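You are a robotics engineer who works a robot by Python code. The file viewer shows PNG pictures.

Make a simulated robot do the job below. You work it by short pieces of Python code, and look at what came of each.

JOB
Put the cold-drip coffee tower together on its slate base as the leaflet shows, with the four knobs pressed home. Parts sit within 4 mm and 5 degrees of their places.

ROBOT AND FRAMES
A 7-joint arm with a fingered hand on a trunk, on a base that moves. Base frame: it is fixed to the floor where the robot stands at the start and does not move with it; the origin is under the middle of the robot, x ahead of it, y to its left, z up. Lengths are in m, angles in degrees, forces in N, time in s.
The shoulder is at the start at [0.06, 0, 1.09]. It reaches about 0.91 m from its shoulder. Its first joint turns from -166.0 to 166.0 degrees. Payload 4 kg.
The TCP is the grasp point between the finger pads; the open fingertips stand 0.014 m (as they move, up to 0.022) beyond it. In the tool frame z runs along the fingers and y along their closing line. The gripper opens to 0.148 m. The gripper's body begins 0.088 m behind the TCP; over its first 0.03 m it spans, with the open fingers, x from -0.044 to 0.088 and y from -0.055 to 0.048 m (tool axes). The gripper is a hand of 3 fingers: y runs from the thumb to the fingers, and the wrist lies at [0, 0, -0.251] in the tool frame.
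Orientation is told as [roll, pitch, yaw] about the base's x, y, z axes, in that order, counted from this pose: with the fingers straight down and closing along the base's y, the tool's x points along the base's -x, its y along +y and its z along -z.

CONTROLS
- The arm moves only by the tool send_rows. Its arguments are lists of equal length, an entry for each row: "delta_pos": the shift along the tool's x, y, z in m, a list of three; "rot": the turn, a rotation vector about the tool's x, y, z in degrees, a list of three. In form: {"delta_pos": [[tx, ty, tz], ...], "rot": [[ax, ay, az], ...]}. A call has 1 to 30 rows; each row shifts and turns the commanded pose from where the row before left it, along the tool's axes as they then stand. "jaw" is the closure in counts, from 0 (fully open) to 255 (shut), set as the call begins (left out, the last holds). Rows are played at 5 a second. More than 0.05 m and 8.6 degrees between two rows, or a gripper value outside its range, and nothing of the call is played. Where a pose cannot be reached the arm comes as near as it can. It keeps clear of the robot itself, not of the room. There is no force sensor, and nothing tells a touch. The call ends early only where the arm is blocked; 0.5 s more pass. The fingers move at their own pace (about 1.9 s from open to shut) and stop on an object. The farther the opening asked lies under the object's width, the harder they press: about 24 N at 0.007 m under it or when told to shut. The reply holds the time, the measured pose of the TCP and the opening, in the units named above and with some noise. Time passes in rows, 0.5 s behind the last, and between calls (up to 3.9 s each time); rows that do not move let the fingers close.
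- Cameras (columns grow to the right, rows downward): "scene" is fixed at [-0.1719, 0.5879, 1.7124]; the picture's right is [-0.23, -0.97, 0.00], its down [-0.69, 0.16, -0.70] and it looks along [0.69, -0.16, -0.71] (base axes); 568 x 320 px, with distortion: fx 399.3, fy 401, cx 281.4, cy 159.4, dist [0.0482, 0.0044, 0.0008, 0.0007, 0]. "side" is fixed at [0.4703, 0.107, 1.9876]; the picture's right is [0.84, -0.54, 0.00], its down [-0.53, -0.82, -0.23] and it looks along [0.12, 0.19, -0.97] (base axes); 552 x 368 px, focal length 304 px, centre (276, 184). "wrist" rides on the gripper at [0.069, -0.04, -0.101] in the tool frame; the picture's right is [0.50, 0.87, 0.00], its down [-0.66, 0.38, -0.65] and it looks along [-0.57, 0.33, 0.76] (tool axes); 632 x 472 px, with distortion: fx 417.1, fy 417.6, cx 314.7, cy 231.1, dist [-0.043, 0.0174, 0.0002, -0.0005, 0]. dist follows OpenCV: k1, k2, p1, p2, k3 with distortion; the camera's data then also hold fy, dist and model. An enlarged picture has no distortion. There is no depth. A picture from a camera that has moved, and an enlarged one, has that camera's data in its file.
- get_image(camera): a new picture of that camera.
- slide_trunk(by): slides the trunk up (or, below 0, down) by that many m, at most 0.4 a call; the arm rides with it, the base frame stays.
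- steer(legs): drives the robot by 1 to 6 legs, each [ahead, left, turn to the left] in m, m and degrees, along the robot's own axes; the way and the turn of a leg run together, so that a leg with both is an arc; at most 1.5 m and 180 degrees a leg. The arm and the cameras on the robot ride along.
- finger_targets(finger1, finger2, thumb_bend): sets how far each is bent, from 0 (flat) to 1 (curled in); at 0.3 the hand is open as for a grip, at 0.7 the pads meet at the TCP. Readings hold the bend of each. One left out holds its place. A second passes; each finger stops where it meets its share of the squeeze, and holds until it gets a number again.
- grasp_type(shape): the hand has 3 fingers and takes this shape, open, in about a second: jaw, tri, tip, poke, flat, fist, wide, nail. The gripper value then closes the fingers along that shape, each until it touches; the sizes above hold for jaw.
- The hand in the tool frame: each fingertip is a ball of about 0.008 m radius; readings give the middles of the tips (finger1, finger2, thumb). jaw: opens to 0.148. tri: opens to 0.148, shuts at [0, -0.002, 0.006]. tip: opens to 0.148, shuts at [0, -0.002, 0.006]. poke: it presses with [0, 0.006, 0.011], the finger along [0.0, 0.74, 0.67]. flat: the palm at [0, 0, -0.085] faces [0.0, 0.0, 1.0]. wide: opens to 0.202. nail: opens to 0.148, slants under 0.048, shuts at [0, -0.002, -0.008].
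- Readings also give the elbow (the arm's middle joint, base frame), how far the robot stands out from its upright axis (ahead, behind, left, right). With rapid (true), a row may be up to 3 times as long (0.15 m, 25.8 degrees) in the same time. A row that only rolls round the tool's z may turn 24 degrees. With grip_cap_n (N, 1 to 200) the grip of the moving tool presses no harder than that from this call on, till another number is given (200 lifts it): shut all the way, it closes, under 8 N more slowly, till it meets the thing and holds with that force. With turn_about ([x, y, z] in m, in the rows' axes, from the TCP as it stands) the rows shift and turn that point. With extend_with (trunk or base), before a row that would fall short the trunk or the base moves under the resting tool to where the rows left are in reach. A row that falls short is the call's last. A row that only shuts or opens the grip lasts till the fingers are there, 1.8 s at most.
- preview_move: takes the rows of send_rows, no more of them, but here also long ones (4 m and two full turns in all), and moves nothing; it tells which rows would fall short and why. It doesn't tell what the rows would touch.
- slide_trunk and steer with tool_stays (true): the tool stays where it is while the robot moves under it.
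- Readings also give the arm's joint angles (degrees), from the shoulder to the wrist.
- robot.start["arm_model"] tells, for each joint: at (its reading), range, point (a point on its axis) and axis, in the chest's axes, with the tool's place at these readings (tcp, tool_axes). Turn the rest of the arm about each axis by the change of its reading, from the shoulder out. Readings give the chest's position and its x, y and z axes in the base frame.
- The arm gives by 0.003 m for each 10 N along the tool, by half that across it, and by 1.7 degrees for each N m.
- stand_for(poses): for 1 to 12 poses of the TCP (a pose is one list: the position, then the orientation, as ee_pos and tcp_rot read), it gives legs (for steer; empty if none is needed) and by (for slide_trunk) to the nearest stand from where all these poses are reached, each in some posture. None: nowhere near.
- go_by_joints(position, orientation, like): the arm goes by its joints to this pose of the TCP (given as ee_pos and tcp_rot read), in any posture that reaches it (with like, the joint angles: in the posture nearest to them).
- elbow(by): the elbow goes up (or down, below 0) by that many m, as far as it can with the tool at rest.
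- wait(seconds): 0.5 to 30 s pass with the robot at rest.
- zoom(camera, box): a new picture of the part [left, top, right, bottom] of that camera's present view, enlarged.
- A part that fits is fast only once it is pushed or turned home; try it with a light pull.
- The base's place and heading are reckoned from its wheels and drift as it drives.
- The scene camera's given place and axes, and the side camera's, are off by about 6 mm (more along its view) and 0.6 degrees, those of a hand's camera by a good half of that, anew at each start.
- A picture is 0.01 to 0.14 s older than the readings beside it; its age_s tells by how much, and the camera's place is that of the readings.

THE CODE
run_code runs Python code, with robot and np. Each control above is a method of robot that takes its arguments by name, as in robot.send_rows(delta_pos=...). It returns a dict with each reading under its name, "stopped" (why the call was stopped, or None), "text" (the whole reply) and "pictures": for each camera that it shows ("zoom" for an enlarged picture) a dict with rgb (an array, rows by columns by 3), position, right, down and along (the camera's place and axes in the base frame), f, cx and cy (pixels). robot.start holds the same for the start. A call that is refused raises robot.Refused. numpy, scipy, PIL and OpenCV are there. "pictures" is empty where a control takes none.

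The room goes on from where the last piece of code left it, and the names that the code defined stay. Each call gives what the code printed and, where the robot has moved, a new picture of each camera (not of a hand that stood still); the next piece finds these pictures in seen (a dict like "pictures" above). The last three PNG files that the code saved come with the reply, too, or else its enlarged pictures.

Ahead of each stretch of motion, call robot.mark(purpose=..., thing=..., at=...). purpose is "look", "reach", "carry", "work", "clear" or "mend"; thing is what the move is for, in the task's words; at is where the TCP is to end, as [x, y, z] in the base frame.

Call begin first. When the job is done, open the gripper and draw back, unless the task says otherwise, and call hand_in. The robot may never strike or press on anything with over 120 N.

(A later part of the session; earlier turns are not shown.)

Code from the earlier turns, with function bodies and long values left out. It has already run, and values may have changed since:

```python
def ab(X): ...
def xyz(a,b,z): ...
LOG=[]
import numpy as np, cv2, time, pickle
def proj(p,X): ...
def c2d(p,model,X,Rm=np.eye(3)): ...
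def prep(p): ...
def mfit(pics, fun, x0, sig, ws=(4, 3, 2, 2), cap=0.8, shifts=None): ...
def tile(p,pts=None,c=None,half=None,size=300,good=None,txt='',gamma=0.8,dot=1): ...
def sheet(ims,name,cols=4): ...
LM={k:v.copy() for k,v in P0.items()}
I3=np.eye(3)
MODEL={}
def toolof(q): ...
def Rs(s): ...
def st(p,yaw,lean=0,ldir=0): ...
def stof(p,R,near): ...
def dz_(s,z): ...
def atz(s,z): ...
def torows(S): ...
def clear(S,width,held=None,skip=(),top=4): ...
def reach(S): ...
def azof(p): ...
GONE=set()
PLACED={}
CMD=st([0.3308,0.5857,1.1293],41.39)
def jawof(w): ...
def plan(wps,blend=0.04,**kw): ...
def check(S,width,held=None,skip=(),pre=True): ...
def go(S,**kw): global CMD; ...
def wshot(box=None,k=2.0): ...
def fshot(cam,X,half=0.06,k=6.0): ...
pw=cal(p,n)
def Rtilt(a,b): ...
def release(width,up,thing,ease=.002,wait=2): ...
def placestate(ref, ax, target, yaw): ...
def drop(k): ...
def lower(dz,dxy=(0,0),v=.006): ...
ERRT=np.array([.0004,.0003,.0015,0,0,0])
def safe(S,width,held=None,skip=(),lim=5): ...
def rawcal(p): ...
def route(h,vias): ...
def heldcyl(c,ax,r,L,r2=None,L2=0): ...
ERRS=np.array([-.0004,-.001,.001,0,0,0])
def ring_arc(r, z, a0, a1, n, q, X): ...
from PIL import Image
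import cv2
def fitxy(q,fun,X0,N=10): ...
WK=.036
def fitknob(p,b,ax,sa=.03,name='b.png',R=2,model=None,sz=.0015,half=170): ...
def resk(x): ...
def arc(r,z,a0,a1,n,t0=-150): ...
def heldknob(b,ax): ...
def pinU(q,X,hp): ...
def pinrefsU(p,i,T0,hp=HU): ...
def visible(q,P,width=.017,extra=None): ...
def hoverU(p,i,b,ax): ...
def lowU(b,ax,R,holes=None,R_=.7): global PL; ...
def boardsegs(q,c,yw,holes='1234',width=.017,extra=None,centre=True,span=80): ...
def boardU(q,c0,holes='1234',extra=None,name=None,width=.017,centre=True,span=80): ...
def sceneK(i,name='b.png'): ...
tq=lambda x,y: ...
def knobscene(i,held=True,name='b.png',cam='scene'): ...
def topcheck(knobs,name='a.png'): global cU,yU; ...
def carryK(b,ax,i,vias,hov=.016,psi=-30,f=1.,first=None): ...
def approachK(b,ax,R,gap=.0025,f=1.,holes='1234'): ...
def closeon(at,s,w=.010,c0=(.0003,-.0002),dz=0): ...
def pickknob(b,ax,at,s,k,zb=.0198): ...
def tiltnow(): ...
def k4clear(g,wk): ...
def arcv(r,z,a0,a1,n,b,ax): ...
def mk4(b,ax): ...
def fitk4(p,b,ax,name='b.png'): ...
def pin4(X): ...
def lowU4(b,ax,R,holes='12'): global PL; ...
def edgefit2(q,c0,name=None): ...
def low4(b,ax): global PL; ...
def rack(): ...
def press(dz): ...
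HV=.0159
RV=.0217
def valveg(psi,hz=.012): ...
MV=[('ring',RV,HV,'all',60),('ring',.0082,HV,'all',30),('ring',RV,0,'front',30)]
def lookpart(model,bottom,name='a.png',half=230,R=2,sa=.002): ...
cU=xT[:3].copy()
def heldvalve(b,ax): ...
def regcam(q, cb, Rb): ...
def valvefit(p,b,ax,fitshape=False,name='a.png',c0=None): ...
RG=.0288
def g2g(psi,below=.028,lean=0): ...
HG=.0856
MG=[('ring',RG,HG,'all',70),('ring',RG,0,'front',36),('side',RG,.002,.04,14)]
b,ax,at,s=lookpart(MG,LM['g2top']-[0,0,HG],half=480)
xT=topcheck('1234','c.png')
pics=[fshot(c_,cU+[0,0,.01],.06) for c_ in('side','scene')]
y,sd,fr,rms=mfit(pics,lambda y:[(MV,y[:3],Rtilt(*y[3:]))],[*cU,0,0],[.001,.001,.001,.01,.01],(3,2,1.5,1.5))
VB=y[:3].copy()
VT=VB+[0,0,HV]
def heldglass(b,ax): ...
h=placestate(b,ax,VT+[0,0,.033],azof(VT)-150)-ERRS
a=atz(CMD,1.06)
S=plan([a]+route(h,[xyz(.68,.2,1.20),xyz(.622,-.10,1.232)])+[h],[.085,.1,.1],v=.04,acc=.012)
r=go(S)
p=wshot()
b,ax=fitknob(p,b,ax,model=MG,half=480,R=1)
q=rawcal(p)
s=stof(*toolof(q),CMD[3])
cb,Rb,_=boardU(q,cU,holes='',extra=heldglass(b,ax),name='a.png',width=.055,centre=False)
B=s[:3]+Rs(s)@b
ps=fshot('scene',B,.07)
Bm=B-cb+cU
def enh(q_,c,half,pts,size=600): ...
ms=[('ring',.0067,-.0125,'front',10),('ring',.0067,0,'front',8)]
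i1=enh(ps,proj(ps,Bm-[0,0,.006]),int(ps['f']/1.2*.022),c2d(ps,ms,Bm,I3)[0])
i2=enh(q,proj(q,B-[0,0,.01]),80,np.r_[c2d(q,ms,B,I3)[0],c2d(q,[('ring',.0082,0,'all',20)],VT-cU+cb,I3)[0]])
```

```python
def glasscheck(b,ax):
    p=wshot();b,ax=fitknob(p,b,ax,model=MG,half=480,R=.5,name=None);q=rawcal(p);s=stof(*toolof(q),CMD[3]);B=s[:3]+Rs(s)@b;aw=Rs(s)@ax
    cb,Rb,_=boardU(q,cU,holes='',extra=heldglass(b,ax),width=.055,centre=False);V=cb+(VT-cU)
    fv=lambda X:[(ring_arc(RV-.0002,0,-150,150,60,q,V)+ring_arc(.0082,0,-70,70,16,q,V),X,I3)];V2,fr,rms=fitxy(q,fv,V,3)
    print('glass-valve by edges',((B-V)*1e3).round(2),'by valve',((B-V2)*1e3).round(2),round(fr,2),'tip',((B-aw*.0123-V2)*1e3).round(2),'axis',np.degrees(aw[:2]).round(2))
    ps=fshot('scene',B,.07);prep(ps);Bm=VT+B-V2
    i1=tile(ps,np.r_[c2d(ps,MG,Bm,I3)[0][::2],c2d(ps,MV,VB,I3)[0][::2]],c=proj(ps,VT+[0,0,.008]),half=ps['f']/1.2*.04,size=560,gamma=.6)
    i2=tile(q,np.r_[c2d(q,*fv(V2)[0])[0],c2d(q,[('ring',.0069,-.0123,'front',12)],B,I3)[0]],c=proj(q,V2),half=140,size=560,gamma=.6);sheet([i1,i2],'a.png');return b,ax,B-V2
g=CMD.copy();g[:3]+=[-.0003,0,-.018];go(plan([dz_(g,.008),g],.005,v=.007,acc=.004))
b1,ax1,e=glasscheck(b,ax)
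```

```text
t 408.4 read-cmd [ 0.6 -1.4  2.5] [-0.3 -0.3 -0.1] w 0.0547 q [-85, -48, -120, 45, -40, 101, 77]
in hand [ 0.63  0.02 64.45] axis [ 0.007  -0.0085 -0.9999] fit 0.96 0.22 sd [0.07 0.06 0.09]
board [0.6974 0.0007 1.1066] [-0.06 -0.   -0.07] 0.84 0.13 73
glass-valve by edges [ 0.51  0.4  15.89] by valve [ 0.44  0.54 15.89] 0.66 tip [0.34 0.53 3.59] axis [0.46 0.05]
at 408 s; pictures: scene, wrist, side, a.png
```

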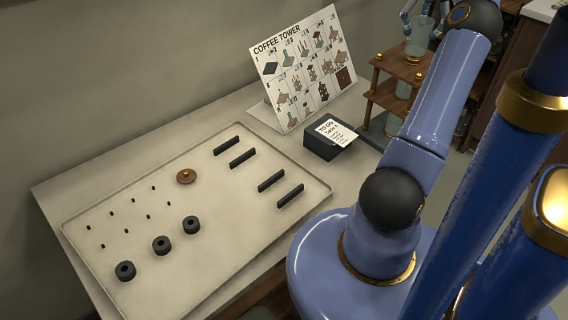

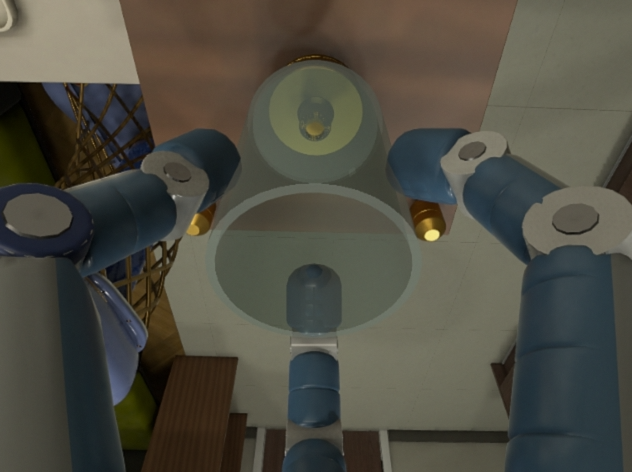

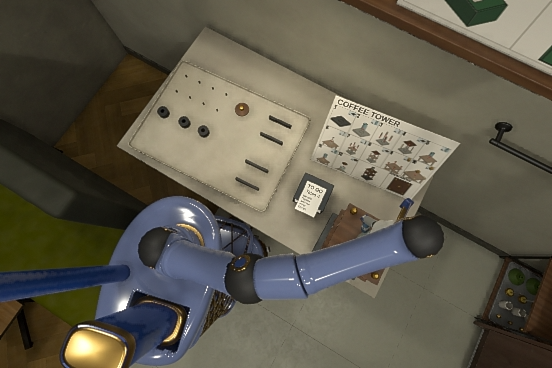

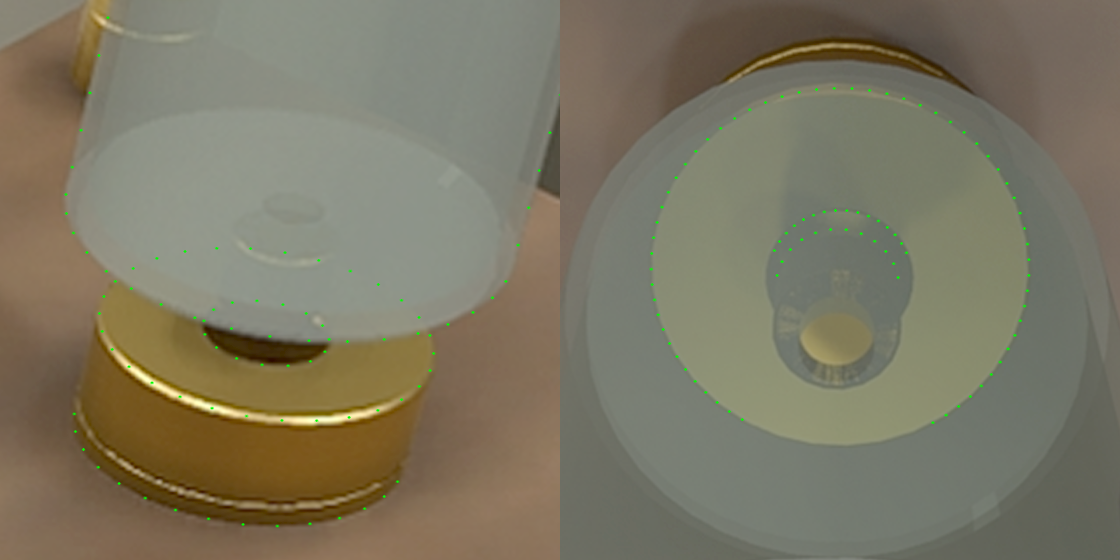

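```python
r=lower(.008,(-.0003,-.0005),v=.003)
b2,ax2,e=glasscheck(b1,ax1);print((b2-b1)*1e3)
```

```text
t 409.5 read-cmd [-0.1 -2.2  1.5] [-0.3 -0.3 -0.1] w 0.0548 q [-84, -48, -120, 47, -40, 99, 77]
in hand [ 0.6   0.05 64.46] axis [ 0.0073 -0.0087 -0.9999] fit 0.96 0.23 sd [0.07 0.06 0.09]
board [0.6981 0.0009 1.106 ] [-0.05 -0.01 -0.08] 0.89 0.2 71
glass-valve by edges [ 0.52 -1.23  7.44] by valve [ 0.42 -1.08  7.44] 0.74 tip [ 0.31 -1.07 -4.86] axis [ 0.48 -0.05]
[-0.029   0.0272  0.0083]
at 409 s; pictures: scene, wrist, side, a.png
```

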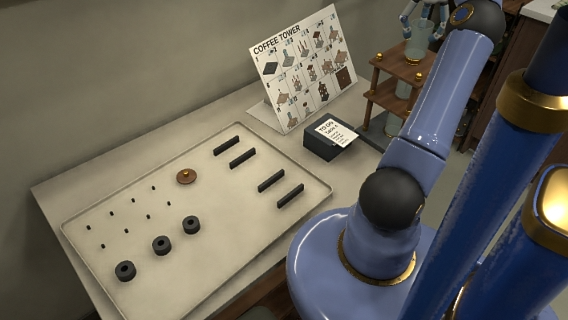

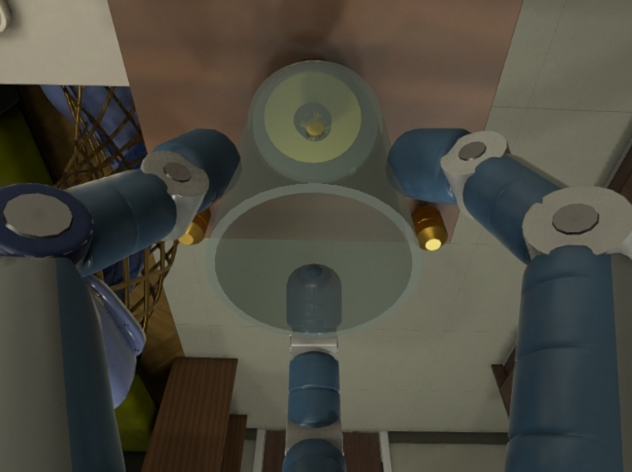

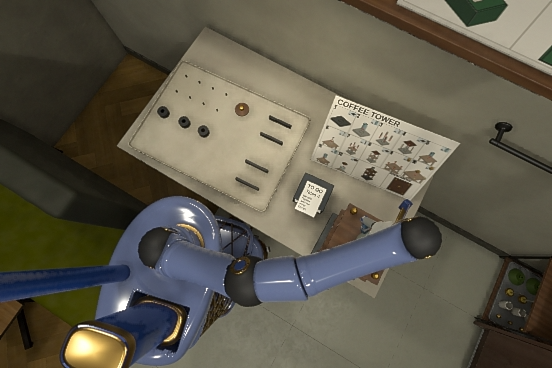

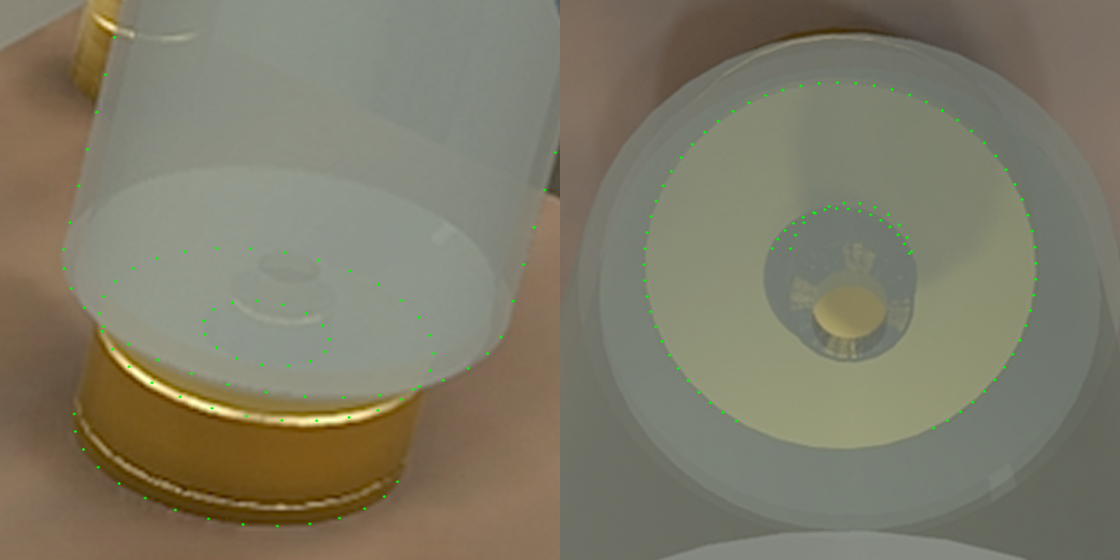

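```python
r=lower(.0072,(-.0001,.0003),v=.003)
b3,ax3,e=glasscheck(b2,ax2);print((b3-b2)*1e3)
```

```text
t 410.6 read-cmd [-0.3 -1.6  3.7] [-0.2 -0.2 -0.2] w 0.0548 q [-83, -48, -119, 49, -40, 98, 78]
in hand [ 1.08 -0.18 64.25] axis [ 0.0025  0.0007 -1.    ] fit 0.98 0.26 sd [0.07 0.06 0.09]
board [0.6957 0.0007 1.1058] [-0.01  0.05 -0.03] 0.85 0.17 75
glass-valve by edges [ 0.77 -0.09  2.23] by valve [0.54 0.2  2.23] 0.55 tip [  0.49   0.32 -10.07] axis [ 0.21 -0.56]
[ 0.4814 -0.231  -0.2037]
at 411 s; pictures: scene, wrist, side, a.png
```

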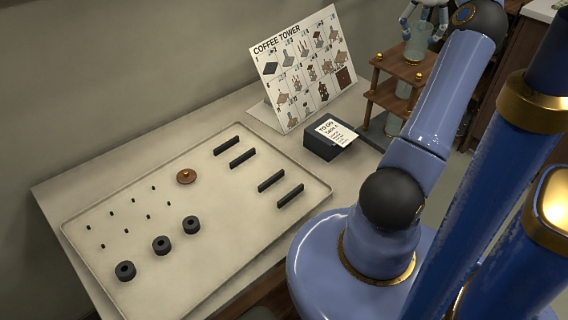

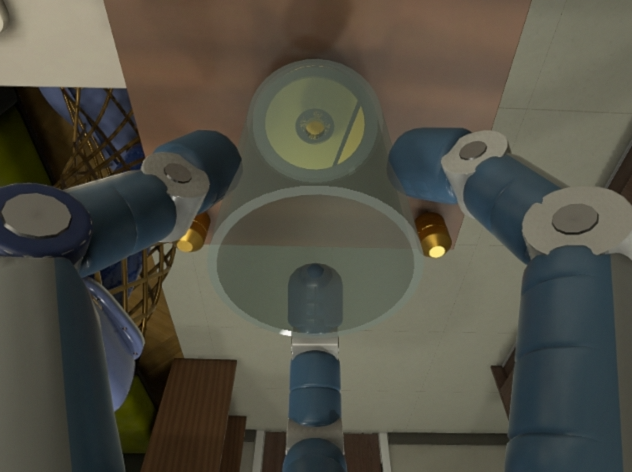

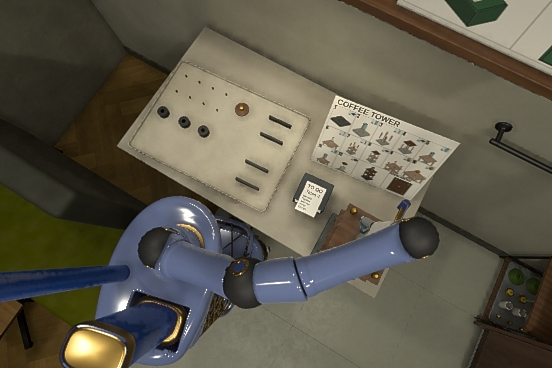

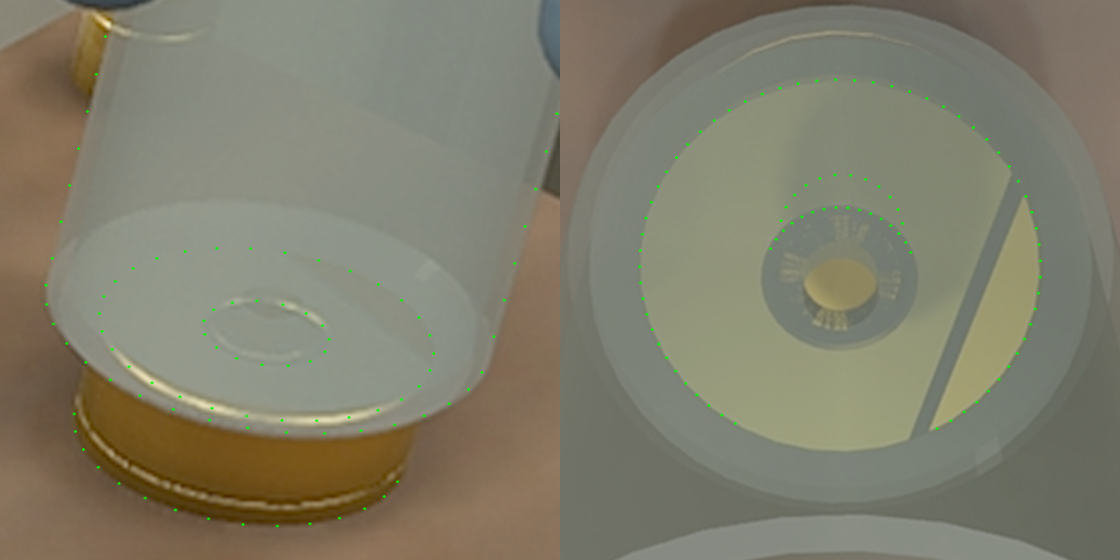

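```python
GT=VT+[.0005,.0001,.0022+HG];PLACED['glass2']=[('c',GT.copy(),.029,1.121,GT[2])]
print(GT,reach(np.array([dz_(CMD,.048)])))
r=release(.078,.048,'big glass',ease=.0015)
ims=[]
for cam in('side','scene'):
    p_=fshot(cam,LM['lid']-[0,0,.015],.05);prep(p_);ims.append(tile(p_,c2d(p_,MODEL['lid'],LM['lid'],I3)[0],c=proj(p_,LM['lid']-[0,0,.015]),half=p_['f']/1.2*.045,size=560,gamma=.7))
sheet(ims,'a.png')
```

```text
[0.6986 0.0013 1.2089] [0.6503]
t 413.2 read-cmd [-1.6 -2.5  3.8] [-0.3  0.   0.1] w 0.0773 q [-90, -49, -120, 34, -42, 108, 74]
at 413 s; pictures: scene, wrist, side, a.png
```

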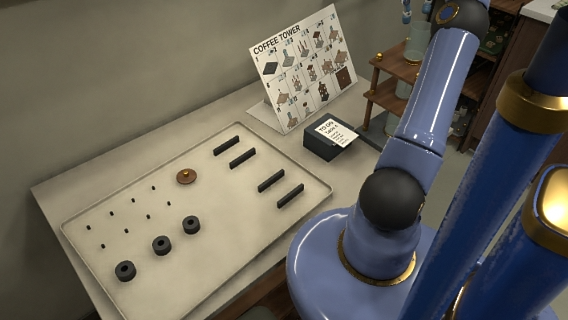

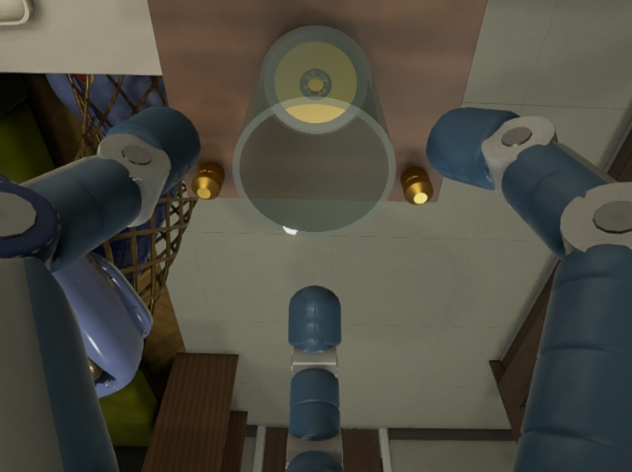

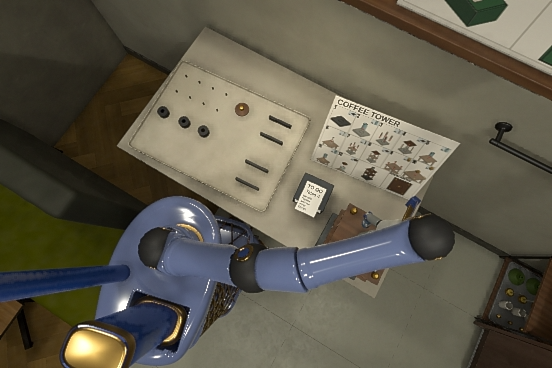

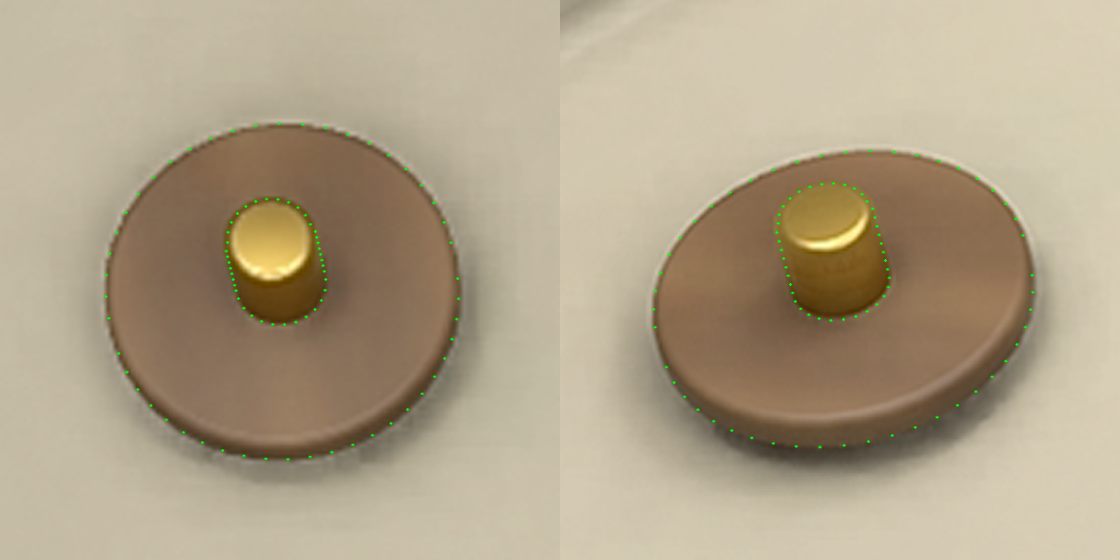

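```python
HL=.0217;RL=.0295
ML=[('ring',.0071,HL,'back',14),('side',.0076,.006,HL-.001,8),('ring',.0076,.0055,'front',14),('ring',RL-.0003,.005,'back',40),('ring',RL-.0003,0.0003,'front',40)]
def lidg(psi,lean,hz=.0125):
    P=LM['lid']-[0,0,.0162-hz];s=st(P,azof(P)+psi,lean,azof(P));s[:3]-=Rs(s)@[0,0,.006];return s
g=lidg(-150,3)-ERRT;h=dz_(g,.09)
S=plan(route(h,[xyz(.60,-.12,1.245)])+[h,g],[.1,.06],slow=lambda D:np.where(np.linalg.norm(D[:,:3]-g[:3],axis=1)<.035,.014,1))
check(S,WK,skip=('tray',));check(S[:8],.06);safe(S,WK,skip=('tray','lid'));robot.mark(purpose='reach',thing='lid',at=g[:3].tolist());r=go(S,jaw=jawof(WK))
b,ax,at,s=lookpart(ML,LM['lid']-[0,0,HL],half=260)
```

```text
rows 24 reach 0.460..0.650 psi -153..-143 clear [(0.9, 'lid', 24, 29), (8.4, 'glass2', 0, 29), (56.0, 'pegs', 24, 38), (94.7, 'K3', 3, 29)]
rows 7 reach 0.496..0.650 psi -150..-143 clear [(9.1, 'glass2', 1, 14), (92.7, 'K3', 3, 29), (96.8, 'valve2', 1, 14), (99.0, 'K1', 1, 44)]
rows 24 reach 0.650 clear [(8.4, 'glass2'), (56.0, 'pegs'), (94.7, 'K3')]
t 418.5 read-cmd [ 2.2 -0.4  1.9] [-0.   0.1  0.1] w 0.0358 q [-152, -73, -126, 69, -60, 61, 90]
in hand [-0.07 -3.06 22.6 ] axis [ 0.0481  0.0272 -0.9985] fit 0.7 0.4 sd [0.09 0.06 0.17]
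at tips [ 0.782  -2.5802  5.    ] map [ 0.7336 -2.8259  5.    ] bottom 23.534084307478526 22.60128060211522
at 418 s; pictures: scene, wrist, side, a.png
```

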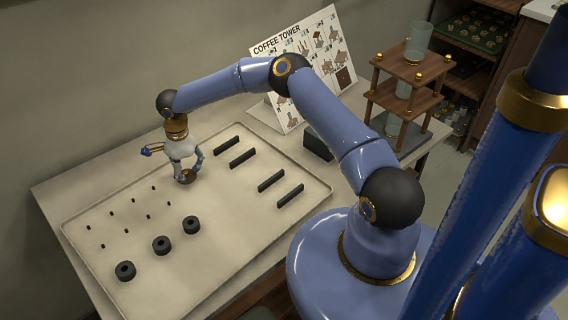

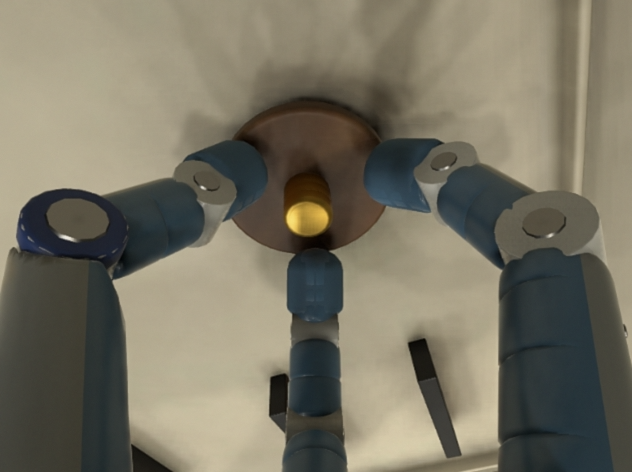

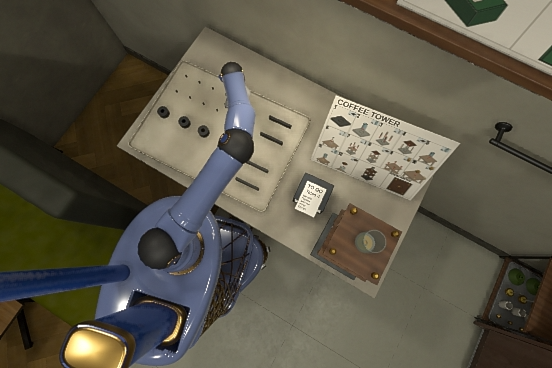

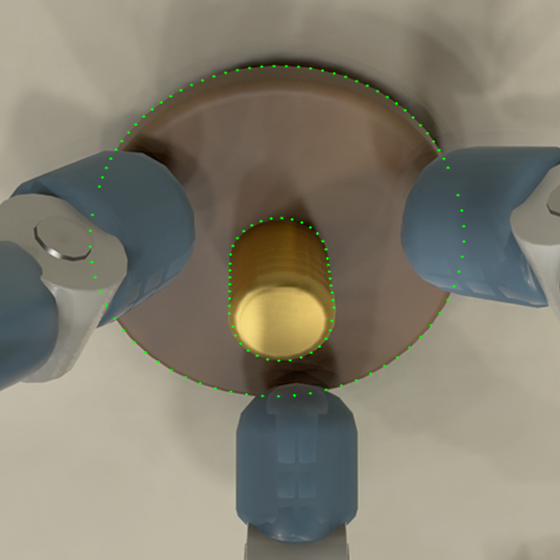

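```python
pics=[fshot(c_,cU+[0,0,.06],.09) for c_ in('side','scene')];[prep(q_) for q_ in pics]
MGf=[('ring',RG,HG,'all',70),('ring',RG-.0026,HG,'all',50),('ring',RG,0,'front',30),('side',RG,.002,HG-.002,20)]
y,sd,fr,rms=mfit(pics,lambda y:[(MGf,y[:3],Rtilt(*y[3:]))],[*(GT-[0,0,HG]),0,0],[.001,.001,.001,.01,.01],(3,2,1.5,1.5));GT=y[:3]+Rtilt(*y[3:])@[0,0,HG];print('glass-valve',((y[:3]-VT)*1e3).round(2),np.degrees(y[3:]).round(2),fr,GT)
sheet([tile(q_,c2d(q_,MGf,y[:3],Rtilt(*y[3:]))[0],size=520,gamma=.65) for q_ in pics],'c.png')
closeon(at,s,w=.007)
robot.mark(purpose='carry',thing='lid',at=dz_(CMD,.022)[:3].tolist())
r=go(plan([dz_(CMD,.022)],v=.012,acc=.005));print(r['fingertips'])
MLH=arc(RL-.0003,.0003,-42,42,40)+arc(RL-.0003,.005,115,160,16)+arc(RL-.0003,.005,-160,-115,16)+[('ring',.0071,HL,'back',14)]
p=wshot();b,ax=fitknob(p,b-np.r_[at[:2],0]+[.0003,-.0002,-.0015],ax,model=MLH,half=260)
```

```text
glass-valve [ 0.46 -0.04  2.72] [-0.01  0.04] 0.8184210526315789 [0.6985 0.0012 1.2094]
t 419.5 read-cmd [ 1.1 -1.5  3. ] [-0.   0.1  0.1] w 0.0112 q [-152, -73, -126, 70, -60, 61, 90]
[[0.0107, 0.006, 0.006], [-0.0117, 0.0066, 0.0057], [-0.0004, -0.0116, 0.0047]]
t 420.8 read-cmd [ 2.2 -1.3  4.3] [-0.   0.1  0.1] w 0.0123 q [-151, -71, -125, 70, -59, 62, 90]
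[[0.011, 0.0064, 0.0051], [-0.0117, 0.0063, 0.0044], [0.0002, -0.011, 0.005]]
in hand [ 0.88  0.35 21.08] axis [ 0.0246  0.0127 -0.9996] fit 0.81 0.29 sd [0.15 0.11 0.25]
at 421 s; pictures: scene, wrist, side, c.png, b.png
```

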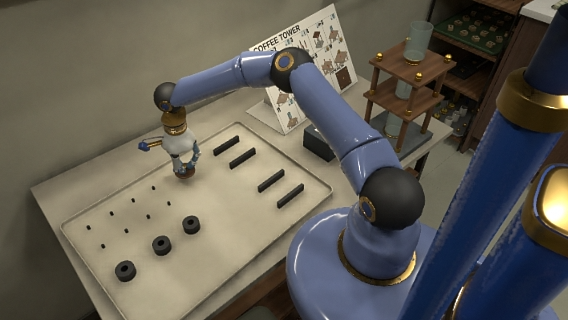

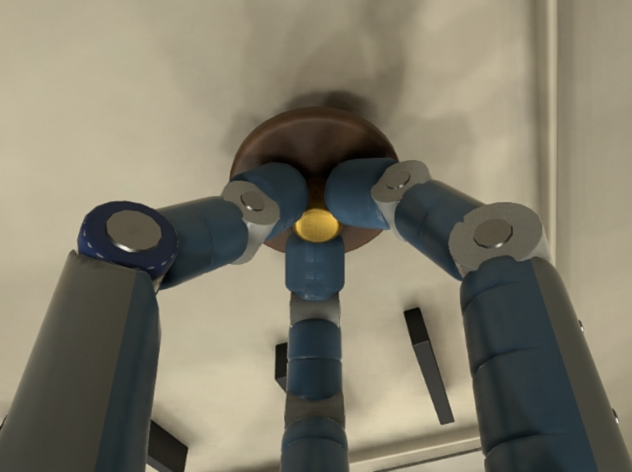

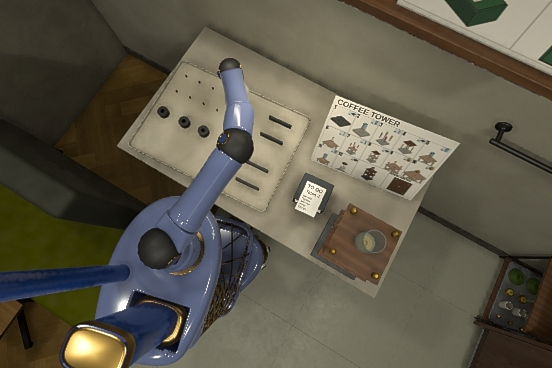

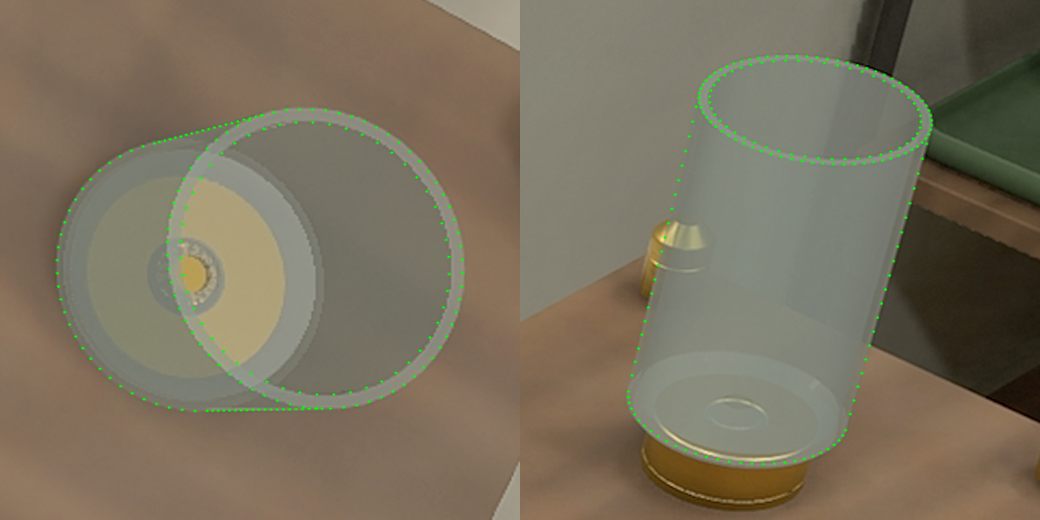

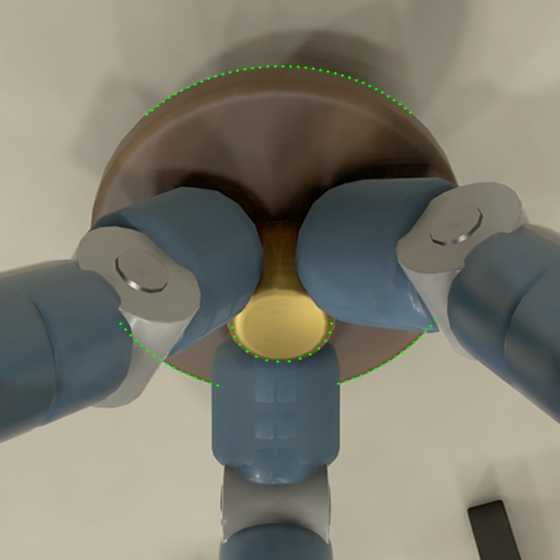

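```python
import inspect
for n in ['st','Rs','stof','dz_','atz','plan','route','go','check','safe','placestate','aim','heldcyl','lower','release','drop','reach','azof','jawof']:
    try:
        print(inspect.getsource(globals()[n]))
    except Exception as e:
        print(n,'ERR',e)
print('CMD',CMD,'ERRS',ERRS,'b',b,'ax',ax,'GT',GT)
print(PLACED.keys())
```

```text
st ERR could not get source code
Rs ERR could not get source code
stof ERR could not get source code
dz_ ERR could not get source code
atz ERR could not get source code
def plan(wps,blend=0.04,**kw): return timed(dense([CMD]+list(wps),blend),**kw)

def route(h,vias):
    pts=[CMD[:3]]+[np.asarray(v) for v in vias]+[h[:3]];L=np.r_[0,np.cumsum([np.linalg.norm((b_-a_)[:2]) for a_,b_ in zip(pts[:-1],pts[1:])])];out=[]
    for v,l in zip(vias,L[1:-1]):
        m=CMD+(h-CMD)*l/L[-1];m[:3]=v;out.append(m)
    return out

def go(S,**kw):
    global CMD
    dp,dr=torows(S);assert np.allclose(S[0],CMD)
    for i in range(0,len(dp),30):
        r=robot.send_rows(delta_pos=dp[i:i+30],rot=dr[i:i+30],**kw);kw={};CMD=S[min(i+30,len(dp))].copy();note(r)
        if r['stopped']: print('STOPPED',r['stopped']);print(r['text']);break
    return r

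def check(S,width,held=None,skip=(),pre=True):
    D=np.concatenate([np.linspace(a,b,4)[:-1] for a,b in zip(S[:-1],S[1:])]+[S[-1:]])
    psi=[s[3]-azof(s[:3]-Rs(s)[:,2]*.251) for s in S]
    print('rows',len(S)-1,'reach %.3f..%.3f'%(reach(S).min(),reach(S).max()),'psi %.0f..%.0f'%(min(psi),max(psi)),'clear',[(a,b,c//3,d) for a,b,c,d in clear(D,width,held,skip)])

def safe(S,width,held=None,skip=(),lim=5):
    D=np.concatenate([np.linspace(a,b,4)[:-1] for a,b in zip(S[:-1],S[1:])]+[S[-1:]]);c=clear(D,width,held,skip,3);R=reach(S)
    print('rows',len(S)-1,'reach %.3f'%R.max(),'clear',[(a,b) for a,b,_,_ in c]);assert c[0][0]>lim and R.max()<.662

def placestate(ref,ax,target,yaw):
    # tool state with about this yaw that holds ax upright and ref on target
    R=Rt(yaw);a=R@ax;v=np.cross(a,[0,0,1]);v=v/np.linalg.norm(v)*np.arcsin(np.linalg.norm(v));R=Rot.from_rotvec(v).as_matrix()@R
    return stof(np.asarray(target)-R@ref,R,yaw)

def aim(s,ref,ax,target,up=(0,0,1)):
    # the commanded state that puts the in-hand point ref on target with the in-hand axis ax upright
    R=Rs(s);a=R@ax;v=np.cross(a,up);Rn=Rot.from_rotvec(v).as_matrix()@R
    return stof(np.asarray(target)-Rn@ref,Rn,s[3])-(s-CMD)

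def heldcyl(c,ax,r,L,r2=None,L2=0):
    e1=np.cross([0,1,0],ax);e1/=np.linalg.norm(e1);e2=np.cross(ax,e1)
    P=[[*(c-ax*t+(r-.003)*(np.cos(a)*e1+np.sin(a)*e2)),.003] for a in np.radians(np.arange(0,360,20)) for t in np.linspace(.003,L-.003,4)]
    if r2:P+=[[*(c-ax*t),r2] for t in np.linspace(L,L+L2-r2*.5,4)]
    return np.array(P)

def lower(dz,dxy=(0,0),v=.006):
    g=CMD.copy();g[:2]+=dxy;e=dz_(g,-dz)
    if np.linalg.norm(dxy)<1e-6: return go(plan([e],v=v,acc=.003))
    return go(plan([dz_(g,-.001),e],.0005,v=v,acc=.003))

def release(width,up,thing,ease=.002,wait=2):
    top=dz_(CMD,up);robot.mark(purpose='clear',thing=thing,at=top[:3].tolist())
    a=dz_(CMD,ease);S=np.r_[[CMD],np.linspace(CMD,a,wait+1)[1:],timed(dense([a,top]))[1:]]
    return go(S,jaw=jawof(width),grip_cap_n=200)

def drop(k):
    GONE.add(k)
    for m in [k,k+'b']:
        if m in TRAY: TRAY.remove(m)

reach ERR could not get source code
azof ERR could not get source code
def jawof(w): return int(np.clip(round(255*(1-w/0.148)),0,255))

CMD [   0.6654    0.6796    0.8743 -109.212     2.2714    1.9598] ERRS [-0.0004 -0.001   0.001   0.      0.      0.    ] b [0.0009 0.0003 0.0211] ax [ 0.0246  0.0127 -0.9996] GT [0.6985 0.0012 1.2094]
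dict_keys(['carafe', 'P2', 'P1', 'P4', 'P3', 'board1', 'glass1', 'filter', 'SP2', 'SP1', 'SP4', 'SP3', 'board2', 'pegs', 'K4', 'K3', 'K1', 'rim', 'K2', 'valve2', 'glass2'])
at 421 s; pictures: none, as the robot has not moved
```

```python
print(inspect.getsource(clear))
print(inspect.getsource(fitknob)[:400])
print(ML[:3],len(ML),len(MLH))
ps=robot.get_image(camera='scene')['pictures']['scene'];pd=robot.get_image(camera='side')['pictures']['side'];pw=robot.get_image(camera='wrist')['pictures']['wrist']
from PIL import Image
Image.fromarray(ps['rgb']).resize((1136,640)).save('s.png');Image.fromarray(pd['rgb']).resize((1104,736)).save('d.png');Image.fromarray(pw['rgb']).save('w.png')
```

```text
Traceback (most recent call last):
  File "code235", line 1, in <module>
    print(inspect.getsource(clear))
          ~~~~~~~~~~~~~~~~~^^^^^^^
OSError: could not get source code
at 421 s; pictures: none, as the robot has not moved
```

```python
print(ML[:3],len(ML),len(MLH))
ps=robot.get_image(camera='scene')['pictures']['scene'];pd=robot.get_image(camera='side')['pictures']['side'];pw=robot.get_image(camera='wrist')['pictures']['wrist']
from PIL import Image
Image.fromarray(ps['rgb']).resize((1136,640)).save('s.png');Image.fromarray(pd['rgb']).resize((1104,736)).save('d.png');Image.fromarray(pw['rgb']).save('w.png')
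print(ML);print(MLH)
```

```text
64(-0.01753227057951581), np.float64(-0.023350792027823045), np.float64(0.0003)), 1), ('line', (np.float64(-0.01753227057951581), np.float64(-0.023350792027823045), np.float64(0.0003)), (np.float64(-0.0166648361763854), np.float64(-0.02397755690670416), np.float64(0.0003)), 1), ('line', (np.float64(-0.0166648361763854), np.float64(-0.02397755690670416), np.float64(0.0003)), (np.float64(-0.015775017357947525), np.float64(-0.024572114832802937), np.float64(0.0003)), 1), ('line', (np.float64(-0.015775017357947525), np.float64(-0.024572114832802937), np.float64(0.0003)), (np.float64(-0.01486400933991084), np.float64(-0.025133667188515153), np.float64(0.0003)), 1), ('line', (np.float64(-0.01486400933991084), np.float64(-0.025133667188515153), np.float64(0.0003)), (np.float64(-0.013933035799580565), np.float64(-0.025661459689729386), np.float64(0.0003)), 1), ('line', (np.float64(-0.013933035799580565), np.float64(-0.025661459689729386), np.float64(0.0003)), (np.float64(-0.012983347232199871), np.float64(-0.02615478339899086), np.float64(0.0003)), 1), ('line', (np.float64(-0.012983347232199871), np.float64(-0.02615478339899086), np.float64(0.0003)), (np.float64(-0.012016219271269175), np.float64(-0.026612975677755), np.float64(0.0003)), 1), ('line', (np.float64(-0.012016219271269175), np.float64(-0.026612975677755), np.float64(0.0003)), (np.float64(-0.01103295097509924), np.float64(-0.027035421076451842), np.float64(0.0003)), 1), ('line', (np.float64(-0.01103295097509924), np.float64(-0.027035421076451842), np.float64(0.0003)), (np.float64(-0.010034863081899985), np.float64(-0.027421552161165506), np.float64(0.0003)), 1), ('line', (np.float64(-0.010034863081899985), np.float64(-0.027421552161165506), np.float64(0.0003)), (np.float64(-0.00902329623574846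), np.float64(-0.027770850275818482), np.float64(0.0003)), 1), ('line', (np.float64(0.02391923969323856), np.float64(-0.016748431941450544), np.float64(0.005)), (np.float64(0.02471223452548709), np.float64(-0.0155545962582551), np.float64(0.005)), 1), ('line', (np.float64(0.02471223452548709), np.float64(-0.0155545962582551), np.float64(0.005)), (np.float64(0.025445695420227628), np.float64(-0.014323288190251792), np.float64(0.005)), 1), ('line', (np.float64(0.025445695420227628), np.float64(-0.014323288190251792), np.float64(0.005)), (np.float64(0.02611785540592115), np.float64(-0.013057474066426294), np.float64(0.005)), 1), ('line', (np.float64(0.02611785540592115), np.float64(-0.013057474066426294), np.float64(0.005)), (np.float64(0.02672709519028785), np.float64(-0.011760203343875127), np.float64(0.005)), 1), ('line', (np.float64(0.02672709519028785), np.float64(-0.011760203343875127), np.float64(0.005)), (np.float64(0.027271947061324103), np.float64(-0.010434601261396406), np.float64(0.005)), 1), ('line', (np.float64(0.027271947061324103), np.float64(-0.010434601261396406), np.float64(0.005)), (np.float64(0.02775109842314918), np.float64(-0.009083861310515855), np.float64(0.005)), 1), ('line', (np.float64(0.02775109842314918), np.float64(-0.009083861310515855), np.float64(0.005)), (np.float64(0.02816339495816375), np.float64(-0.007711237542085992), np.float64(0.005)), 1), ('line', (np.float64(0.02816339495816375), np.float64(-0.007711237542085992), np.float64(0.005)), (np.float64(0.02850784340790205), np.float64(-0.0063200367269926035), np.float64(0.005)), 1), ('line', (np.float64(0.02850784340790205), np.float64(-0.0063200367269926035), np.float64(0.005)), (np.float64(0.02878361396587854), np.float64(-0.004913610389854054), np.float64(0.005)), 1), ('line', (np.float64(0.02878361396587854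), np.float64(-0.004913610389854054), np.float64(0.005)), (np.float64(0.028990042276664404), np.float64(-0.003495346734904905), np.float64(0.005)), 1), ('line', (np.float64(0.028990042276664404), np.float64(-0.003495346734904905), np.float64(0.005)), (np.float64(0.029126631036377974), np.float64(-0.002068662483515156), np.float64(0.005)), 1), ('line', (np.float64(0.029126631036377974), np.float64(-0.002068662483515156), np.float64(0.005)), (np.float64(0.029193051190733343), np.float64(-0.0006369946430091846), np.float64(0.005)), 1), ('line', (np.float64(0.029193051190733343), np.float64(-0.0006369946430091846), np.float64(0.005)), (np.float64(0.029189142727760947), np.float64(0.0007962077733859367), np.float64(0.005)), 1), ('line', (np.float64(0.029189142727760947), np.float64(0.0007962077733859367), np.float64(0.005)), (np.float64(0.029114915063290423), np.float64(0.002227492055515407), np.float64(0.005)), 1), ('line', (np.float64(0.029114915063290423), np.float64(0.002227492055515407), np.float64(0.005)), (np.float64(0.028970547018267064), np.float64(0.0036534101141778796), np.float64(0.005)), 1), ('line', (np.float64(0.028970547018267064), np.float64(0.0036534101141778796), np.float64(0.005)), (np.float64(0.02875638638795647), np.float64(0.005070526787874365), np.float64(0.005)), 1), ('line', (np.float64(0.018769398202846944), np.float64(0.022368497739074157), np.float64(0.005)), (np.float64(0.017649219478454582), np.float64(0.023262524622261856), np.float64(0.005)), 1), ('line', (np.float64(0.017649219478454582), np.float64(0.023262524622261856), np.float64(0.005)), (np.float64(0.016486522238449576), np.float64(0.024100510046078015), np.float64(0.005)), 1), ('line', (np.float64(0.016486522238449576), np.float64(0.024100510046078015), np.float64(0.005)), (np.float64(0.015284107522323323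), np.float64(0.02488043523023782), np.float64(0.005)), 1), ('line', (np.float64(0.015284107522323323), np.float64(0.02488043523023782), np.float64(0.005)), (np.float64(0.01404487205244611), np.float64(0.025600421266659228), np.float64(0.005)), 1), ('line', (np.float64(0.01404487205244611), np.float64(0.025600421266659228), np.float64(0.005)), (np.float64(0.01277180125560905), np.float64(0.02625873364591718), np.float64(0.005)), 1), ('line', (np.float64(0.01277180125560905), np.float64(0.02625873364591718), np.float64(0.005)), (np.float64(0.011467962070869562), np.float64(0.02685378643582869), np.float64(0.005)), 1), ('line', (np.float64(0.011467962070869562), np.float64(0.02685378643582869), np.float64(0.005)), (np.float64(0.010136495561026505), np.float64(0.027384146102102394), np.float64(0.005)), 1), ('line', (np.float64(0.010136495561026505), np.float64(0.027384146102102394), np.float64(0.005)), (np.float64(0.008780609345524784), np.float64(0.02784853496184822), np.float64(0.005)), 1), ('line', (np.float64(0.008780609345524784), np.float64(0.02784853496184822), np.float64(0.005)), (np.float64(0.007403569873019124), np.float64(0.028245834261627384), np.float64(0.005)), 1), ('line', (np.float64(0.007403569873019124), np.float64(0.028245834261627384), np.float64(0.005)), (np.float64(0.006008694552213253), np.float64(0.028575086872627397), np.float64(0.005)), 1), ('line', (np.float64(0.006008694552213253), np.float64(0.028575086872627397), np.float64(0.005)), (np.float64(0.0045993437599316156), np.float64(0.028835499596469243), np.float64(0.005)), 1), ('line', (np.float64(0.0045993437599316156), np.float64(0.028835499596469243), np.float64(0.005)), (np.float64(0.003178912745677369), np.float64(0.02902644507609173), np.float64(0.005)), 1), ('line', (np.float64(0.003178912745677369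), np.float64(0.02902644507609173), np.float64(0.005)), (np.float64(0.0017508234521789148), np.float64(0.029147463307109593), np.float64(0.005)), 1), ('line', (np.float64(0.0017508234521789148), np.float64(0.029147463307109593), np.float64(0.005)), (np.float64(0.00031851627163011307), np.float64(0.02919826274600437), np.float64(0.005)), 1), ('line', (np.float64(0.00031851627163011307), np.float64(0.02919826274600437), np.float64(0.005)), (np.float64(-0.0011145582425157502), np.float64(0.029178721012478252), np.float64(0.005)), 1), ('line', (np.float64(-0.0011145582425157502), np.float64(0.029178721012478252), np.float64(0.005)), (np.float64(-0.0025449476882316207), np.float64(0.029088885184278965), np.float64(0.005)), 1), ('ring', 0.0071, 0.0217, 'back', 14)]
at 421 s; pictures: s.png, d.png, w.png
```

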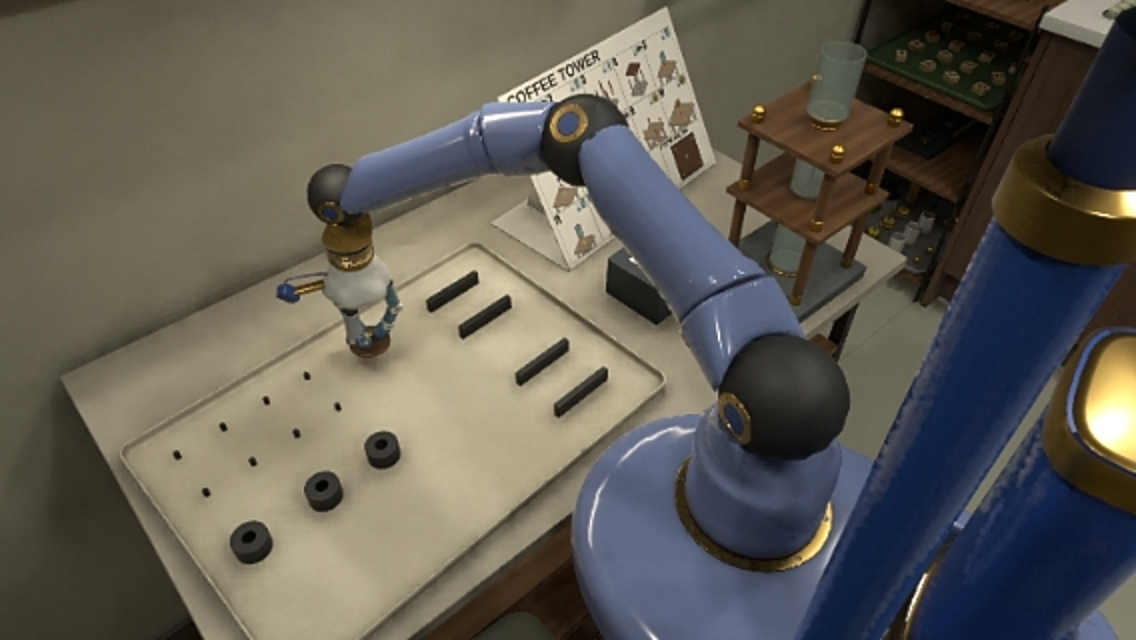

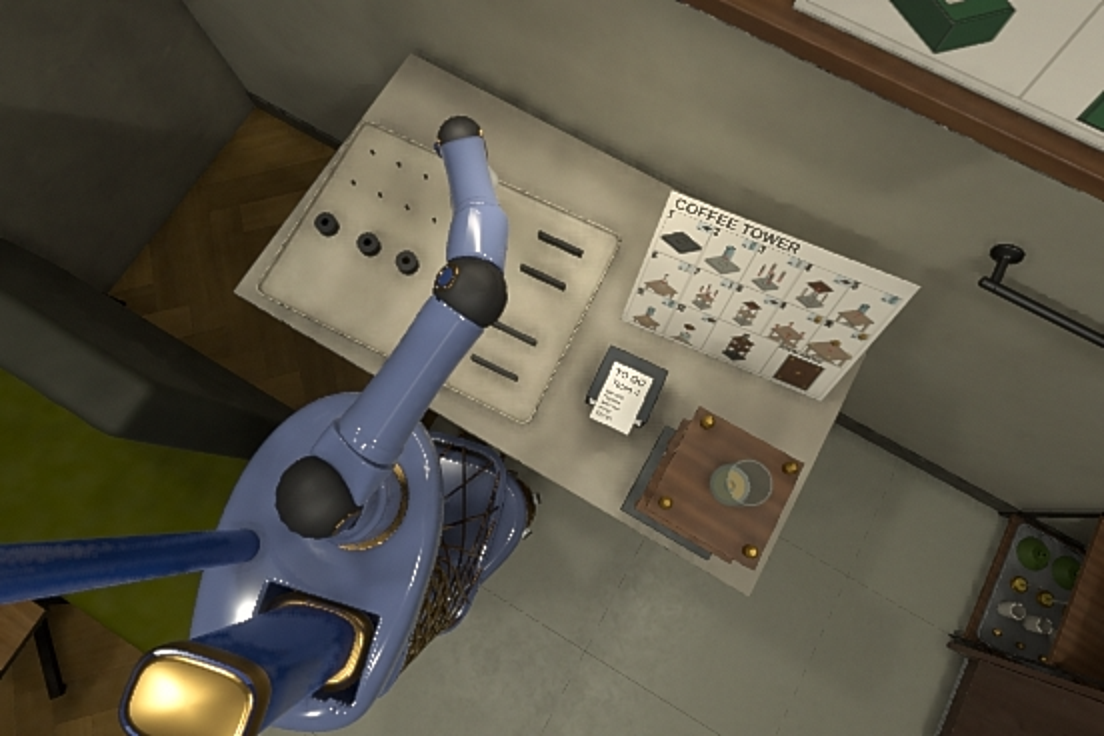

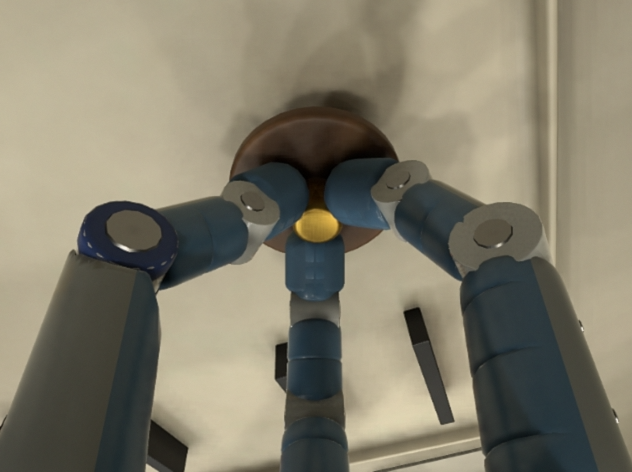

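```python
if 'lid' not in GONE: drop('lid')
yawL=azof(GT)-150
print('yaw',yawL,'CMD',CMD)
for dz in (0,.0025,.008,.014,.02):
    h=placestate(b,ax,GT+[0,0,dz],yawL)-ERRS
    print(dz,h.round(4),reach(h[None]).round(4))
print(Rs(CMD)@ax, reach(CMD[None]))
for psi in(-180,-165,-150,-135,-120):
    h=placestate(b,ax,GT+[0,0,.014],azof(GT)+psi)-ERRS
    print(psi,h.round(4),reach(h[None]).round(4))
print(st([0,0,0],0,3,0),st([0,0,0],0,3,90), azof(GT))
print(LOG[-1])
```

```text
yaw -181.11687030003904 CMD [   0.6654    0.6796    0.8743 -109.212     2.2714    1.9598]
0 [   0.6976    0.0028    1.2295 -181.1169    1.3937   -0.7578] [0.6418]
0.0025 [   0.6976    0.0028    1.232  -181.1169    1.3937   -0.7578] [0.6431]
0.008 [   0.6976    0.0028    1.2375 -181.1169    1.3937   -0.7578] [0.6459]
0.014 [   0.6976    0.0028    1.2435 -181.1169    1.3937   -0.7578] [0.6491]
0.02 [   0.6976    0.0028    1.2495 -181.1169    1.3937   -0.7578] [0.6523]
[-0.0195 -0.0152  0.9997] [0.5798]
-180 [   0.6981    0.0034    1.2435 -211.1169    0.8281   -1.3532] [0.6499]
-165 [   0.6978    0.0032    1.2435 -196.1169    1.1501   -1.0927] [0.6492]
-150 [   0.6976    0.0028    1.2435 -181.1169    1.3937   -0.7578] [0.6491]
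-135 [   0.6974    0.0025    1.2435 -166.1169    1.5424   -0.3713] [0.6494]
-120 [   0.6974    0.0021    1.2435 -151.1169    1.5859    0.0406] [0.6503]
[0. 0. 0. 0. 3. 0.] [0. 0. 0. 0. 0. 3.] -31.11687030003905
{'stopped': None, 'time_s': 420.8, 'ee_pos': [0.6676, 0.6783, 0.8786], 'tcp_rot': [1.6, 2.7, -109.2], 'width': 0.0123, 'shape': 'jaw', 'bend': [0.68, 0.67, 0.67], 'fingertips': [[0.011, 0.0064, 0.0051], [-0.0117, 0.0063, 0.0044], [0.0002, -0.011, 0.005]], 'joint angles': [-151.9, -71.3, -125.6, 70.7, -59.5, 62.8, 90.6], 'elbow': [0.5257, 0.3952, 1.2443], "joints allow a turn about the tool's z of": [90.0, -260.0], 'trunk travel left (down, up)': [-0.59, 0.0], 'robot x, y, heading': [0.1711, 0.2507, 41.2], 'stands out': [0.711, 0.33, 0.336, 0.326], 'chest position': [0.1712, 0.2505, 1.1556], 'chest axes': [[0.7504, 0.661, -0.0002], [-0.661, 0.7504, 0.0], [0.0001, 0.0001, 1.0]], 'cmd': array([   0.6654,    0.6796,    0.8743, -109.212 ,    2.2714,    1.9598])}
at 421 s; pictures: none, as the robot has not moved
```

```python
print(ab(CMD[:3]),ab(GT))
h=placestate(b,ax,GT+[0,0,.016],yawL)-ERRS
held=np.r_[heldcyl(b+(-ax)*.006,-ax,RL,.012)]
print(held[:,2].min(),held[:,2].max())
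vias=route(h,[xyz(ab(CMD[:3])[0]-.01,ab(CMD[:3])[1]-.04,1.0),xyz(.66,.15,1.23),xyz(.59,-.2,1.272)])
S=plan(vias+[h],.08)
check(S,.0123,held);print(np.c_[S[:,:4],reach(S)].round(3))
dp,dr=torows(S);print(len(dp))
pv=robot.preview_move(delta_pos=dp[:30],rot=dr[:30]);print(pv['text'])
```

```text
[0.903  0.2987 0.8743] [ 0.6213 -0.3193  1.2094]
0.017348700992831447 0.0248014688189355
rows 25 reach 0.460..0.650 psi -161..-144 clear [(9.5, 'glass2', 25, 'held'), (23.0, 'tray', 0, 'held'), (64.0, 'pegs', 0, 'held'), (97.0, 'valve2', 25, 'held')]
[[   0.665    0.68     0.874 -109.212    0.58 ]
 [   0.666    0.677    0.882 -109.457    0.578]
 [   0.668    0.671    0.903 -110.078    0.575]
 [   0.67     0.66     0.936 -111.101    0.571]
 [   0.668    0.644    0.975 -112.754    0.563]
 [   0.659    0.624    1.011 -114.946    0.551]
 [   0.645    0.601    1.044 -117.593    0.534]
 [   0.625    0.576    1.072 -120.511    0.514]
 [   0.606    0.55     1.101 -123.445    0.497]
 [   0.587    0.525    1.129 -126.379    0.482]
 [   0.567    0.5      1.157 -129.313    0.471]
 [   0.548    0.475    1.186 -132.281    0.464]
 [   0.535    0.443    1.211 -135.742    0.46 ]
 [   0.532    0.405    1.229 -139.683    0.46 ]
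 [   0.538    0.365    1.239 -143.701    0.464]
 [   0.55     0.324    1.244 -147.613    0.471]
 [   0.561    0.283    1.249 -151.523    0.482]
 [   0.573    0.243    1.254 -155.433    0.496]
 [   0.585    0.202    1.259 -159.343    0.514]
 [   0.596    0.162    1.264 -163.255    0.534]
 [   0.611    0.122    1.266 -167.244    0.556]
 [   0.631    0.084    1.264 -171.278    0.582]
 [   0.656    0.05     1.259 -175.25     0.608]
 [   0.678    0.025    1.252 -178.401    0.63 ]
 [   0.692    0.009    1.247 -180.35     0.644]
 [   0.698    0.003    1.245 -181.117    0.65 ]]
25
every row is in reach
fingertips at the last pose, as now bent (base frame): [[0.708, -0.005, 1.243], [0.685, -0.006, 1.242], [0.698, 0.012, 1.242]]
at 421 s; pictures: scene, wrist, side
```

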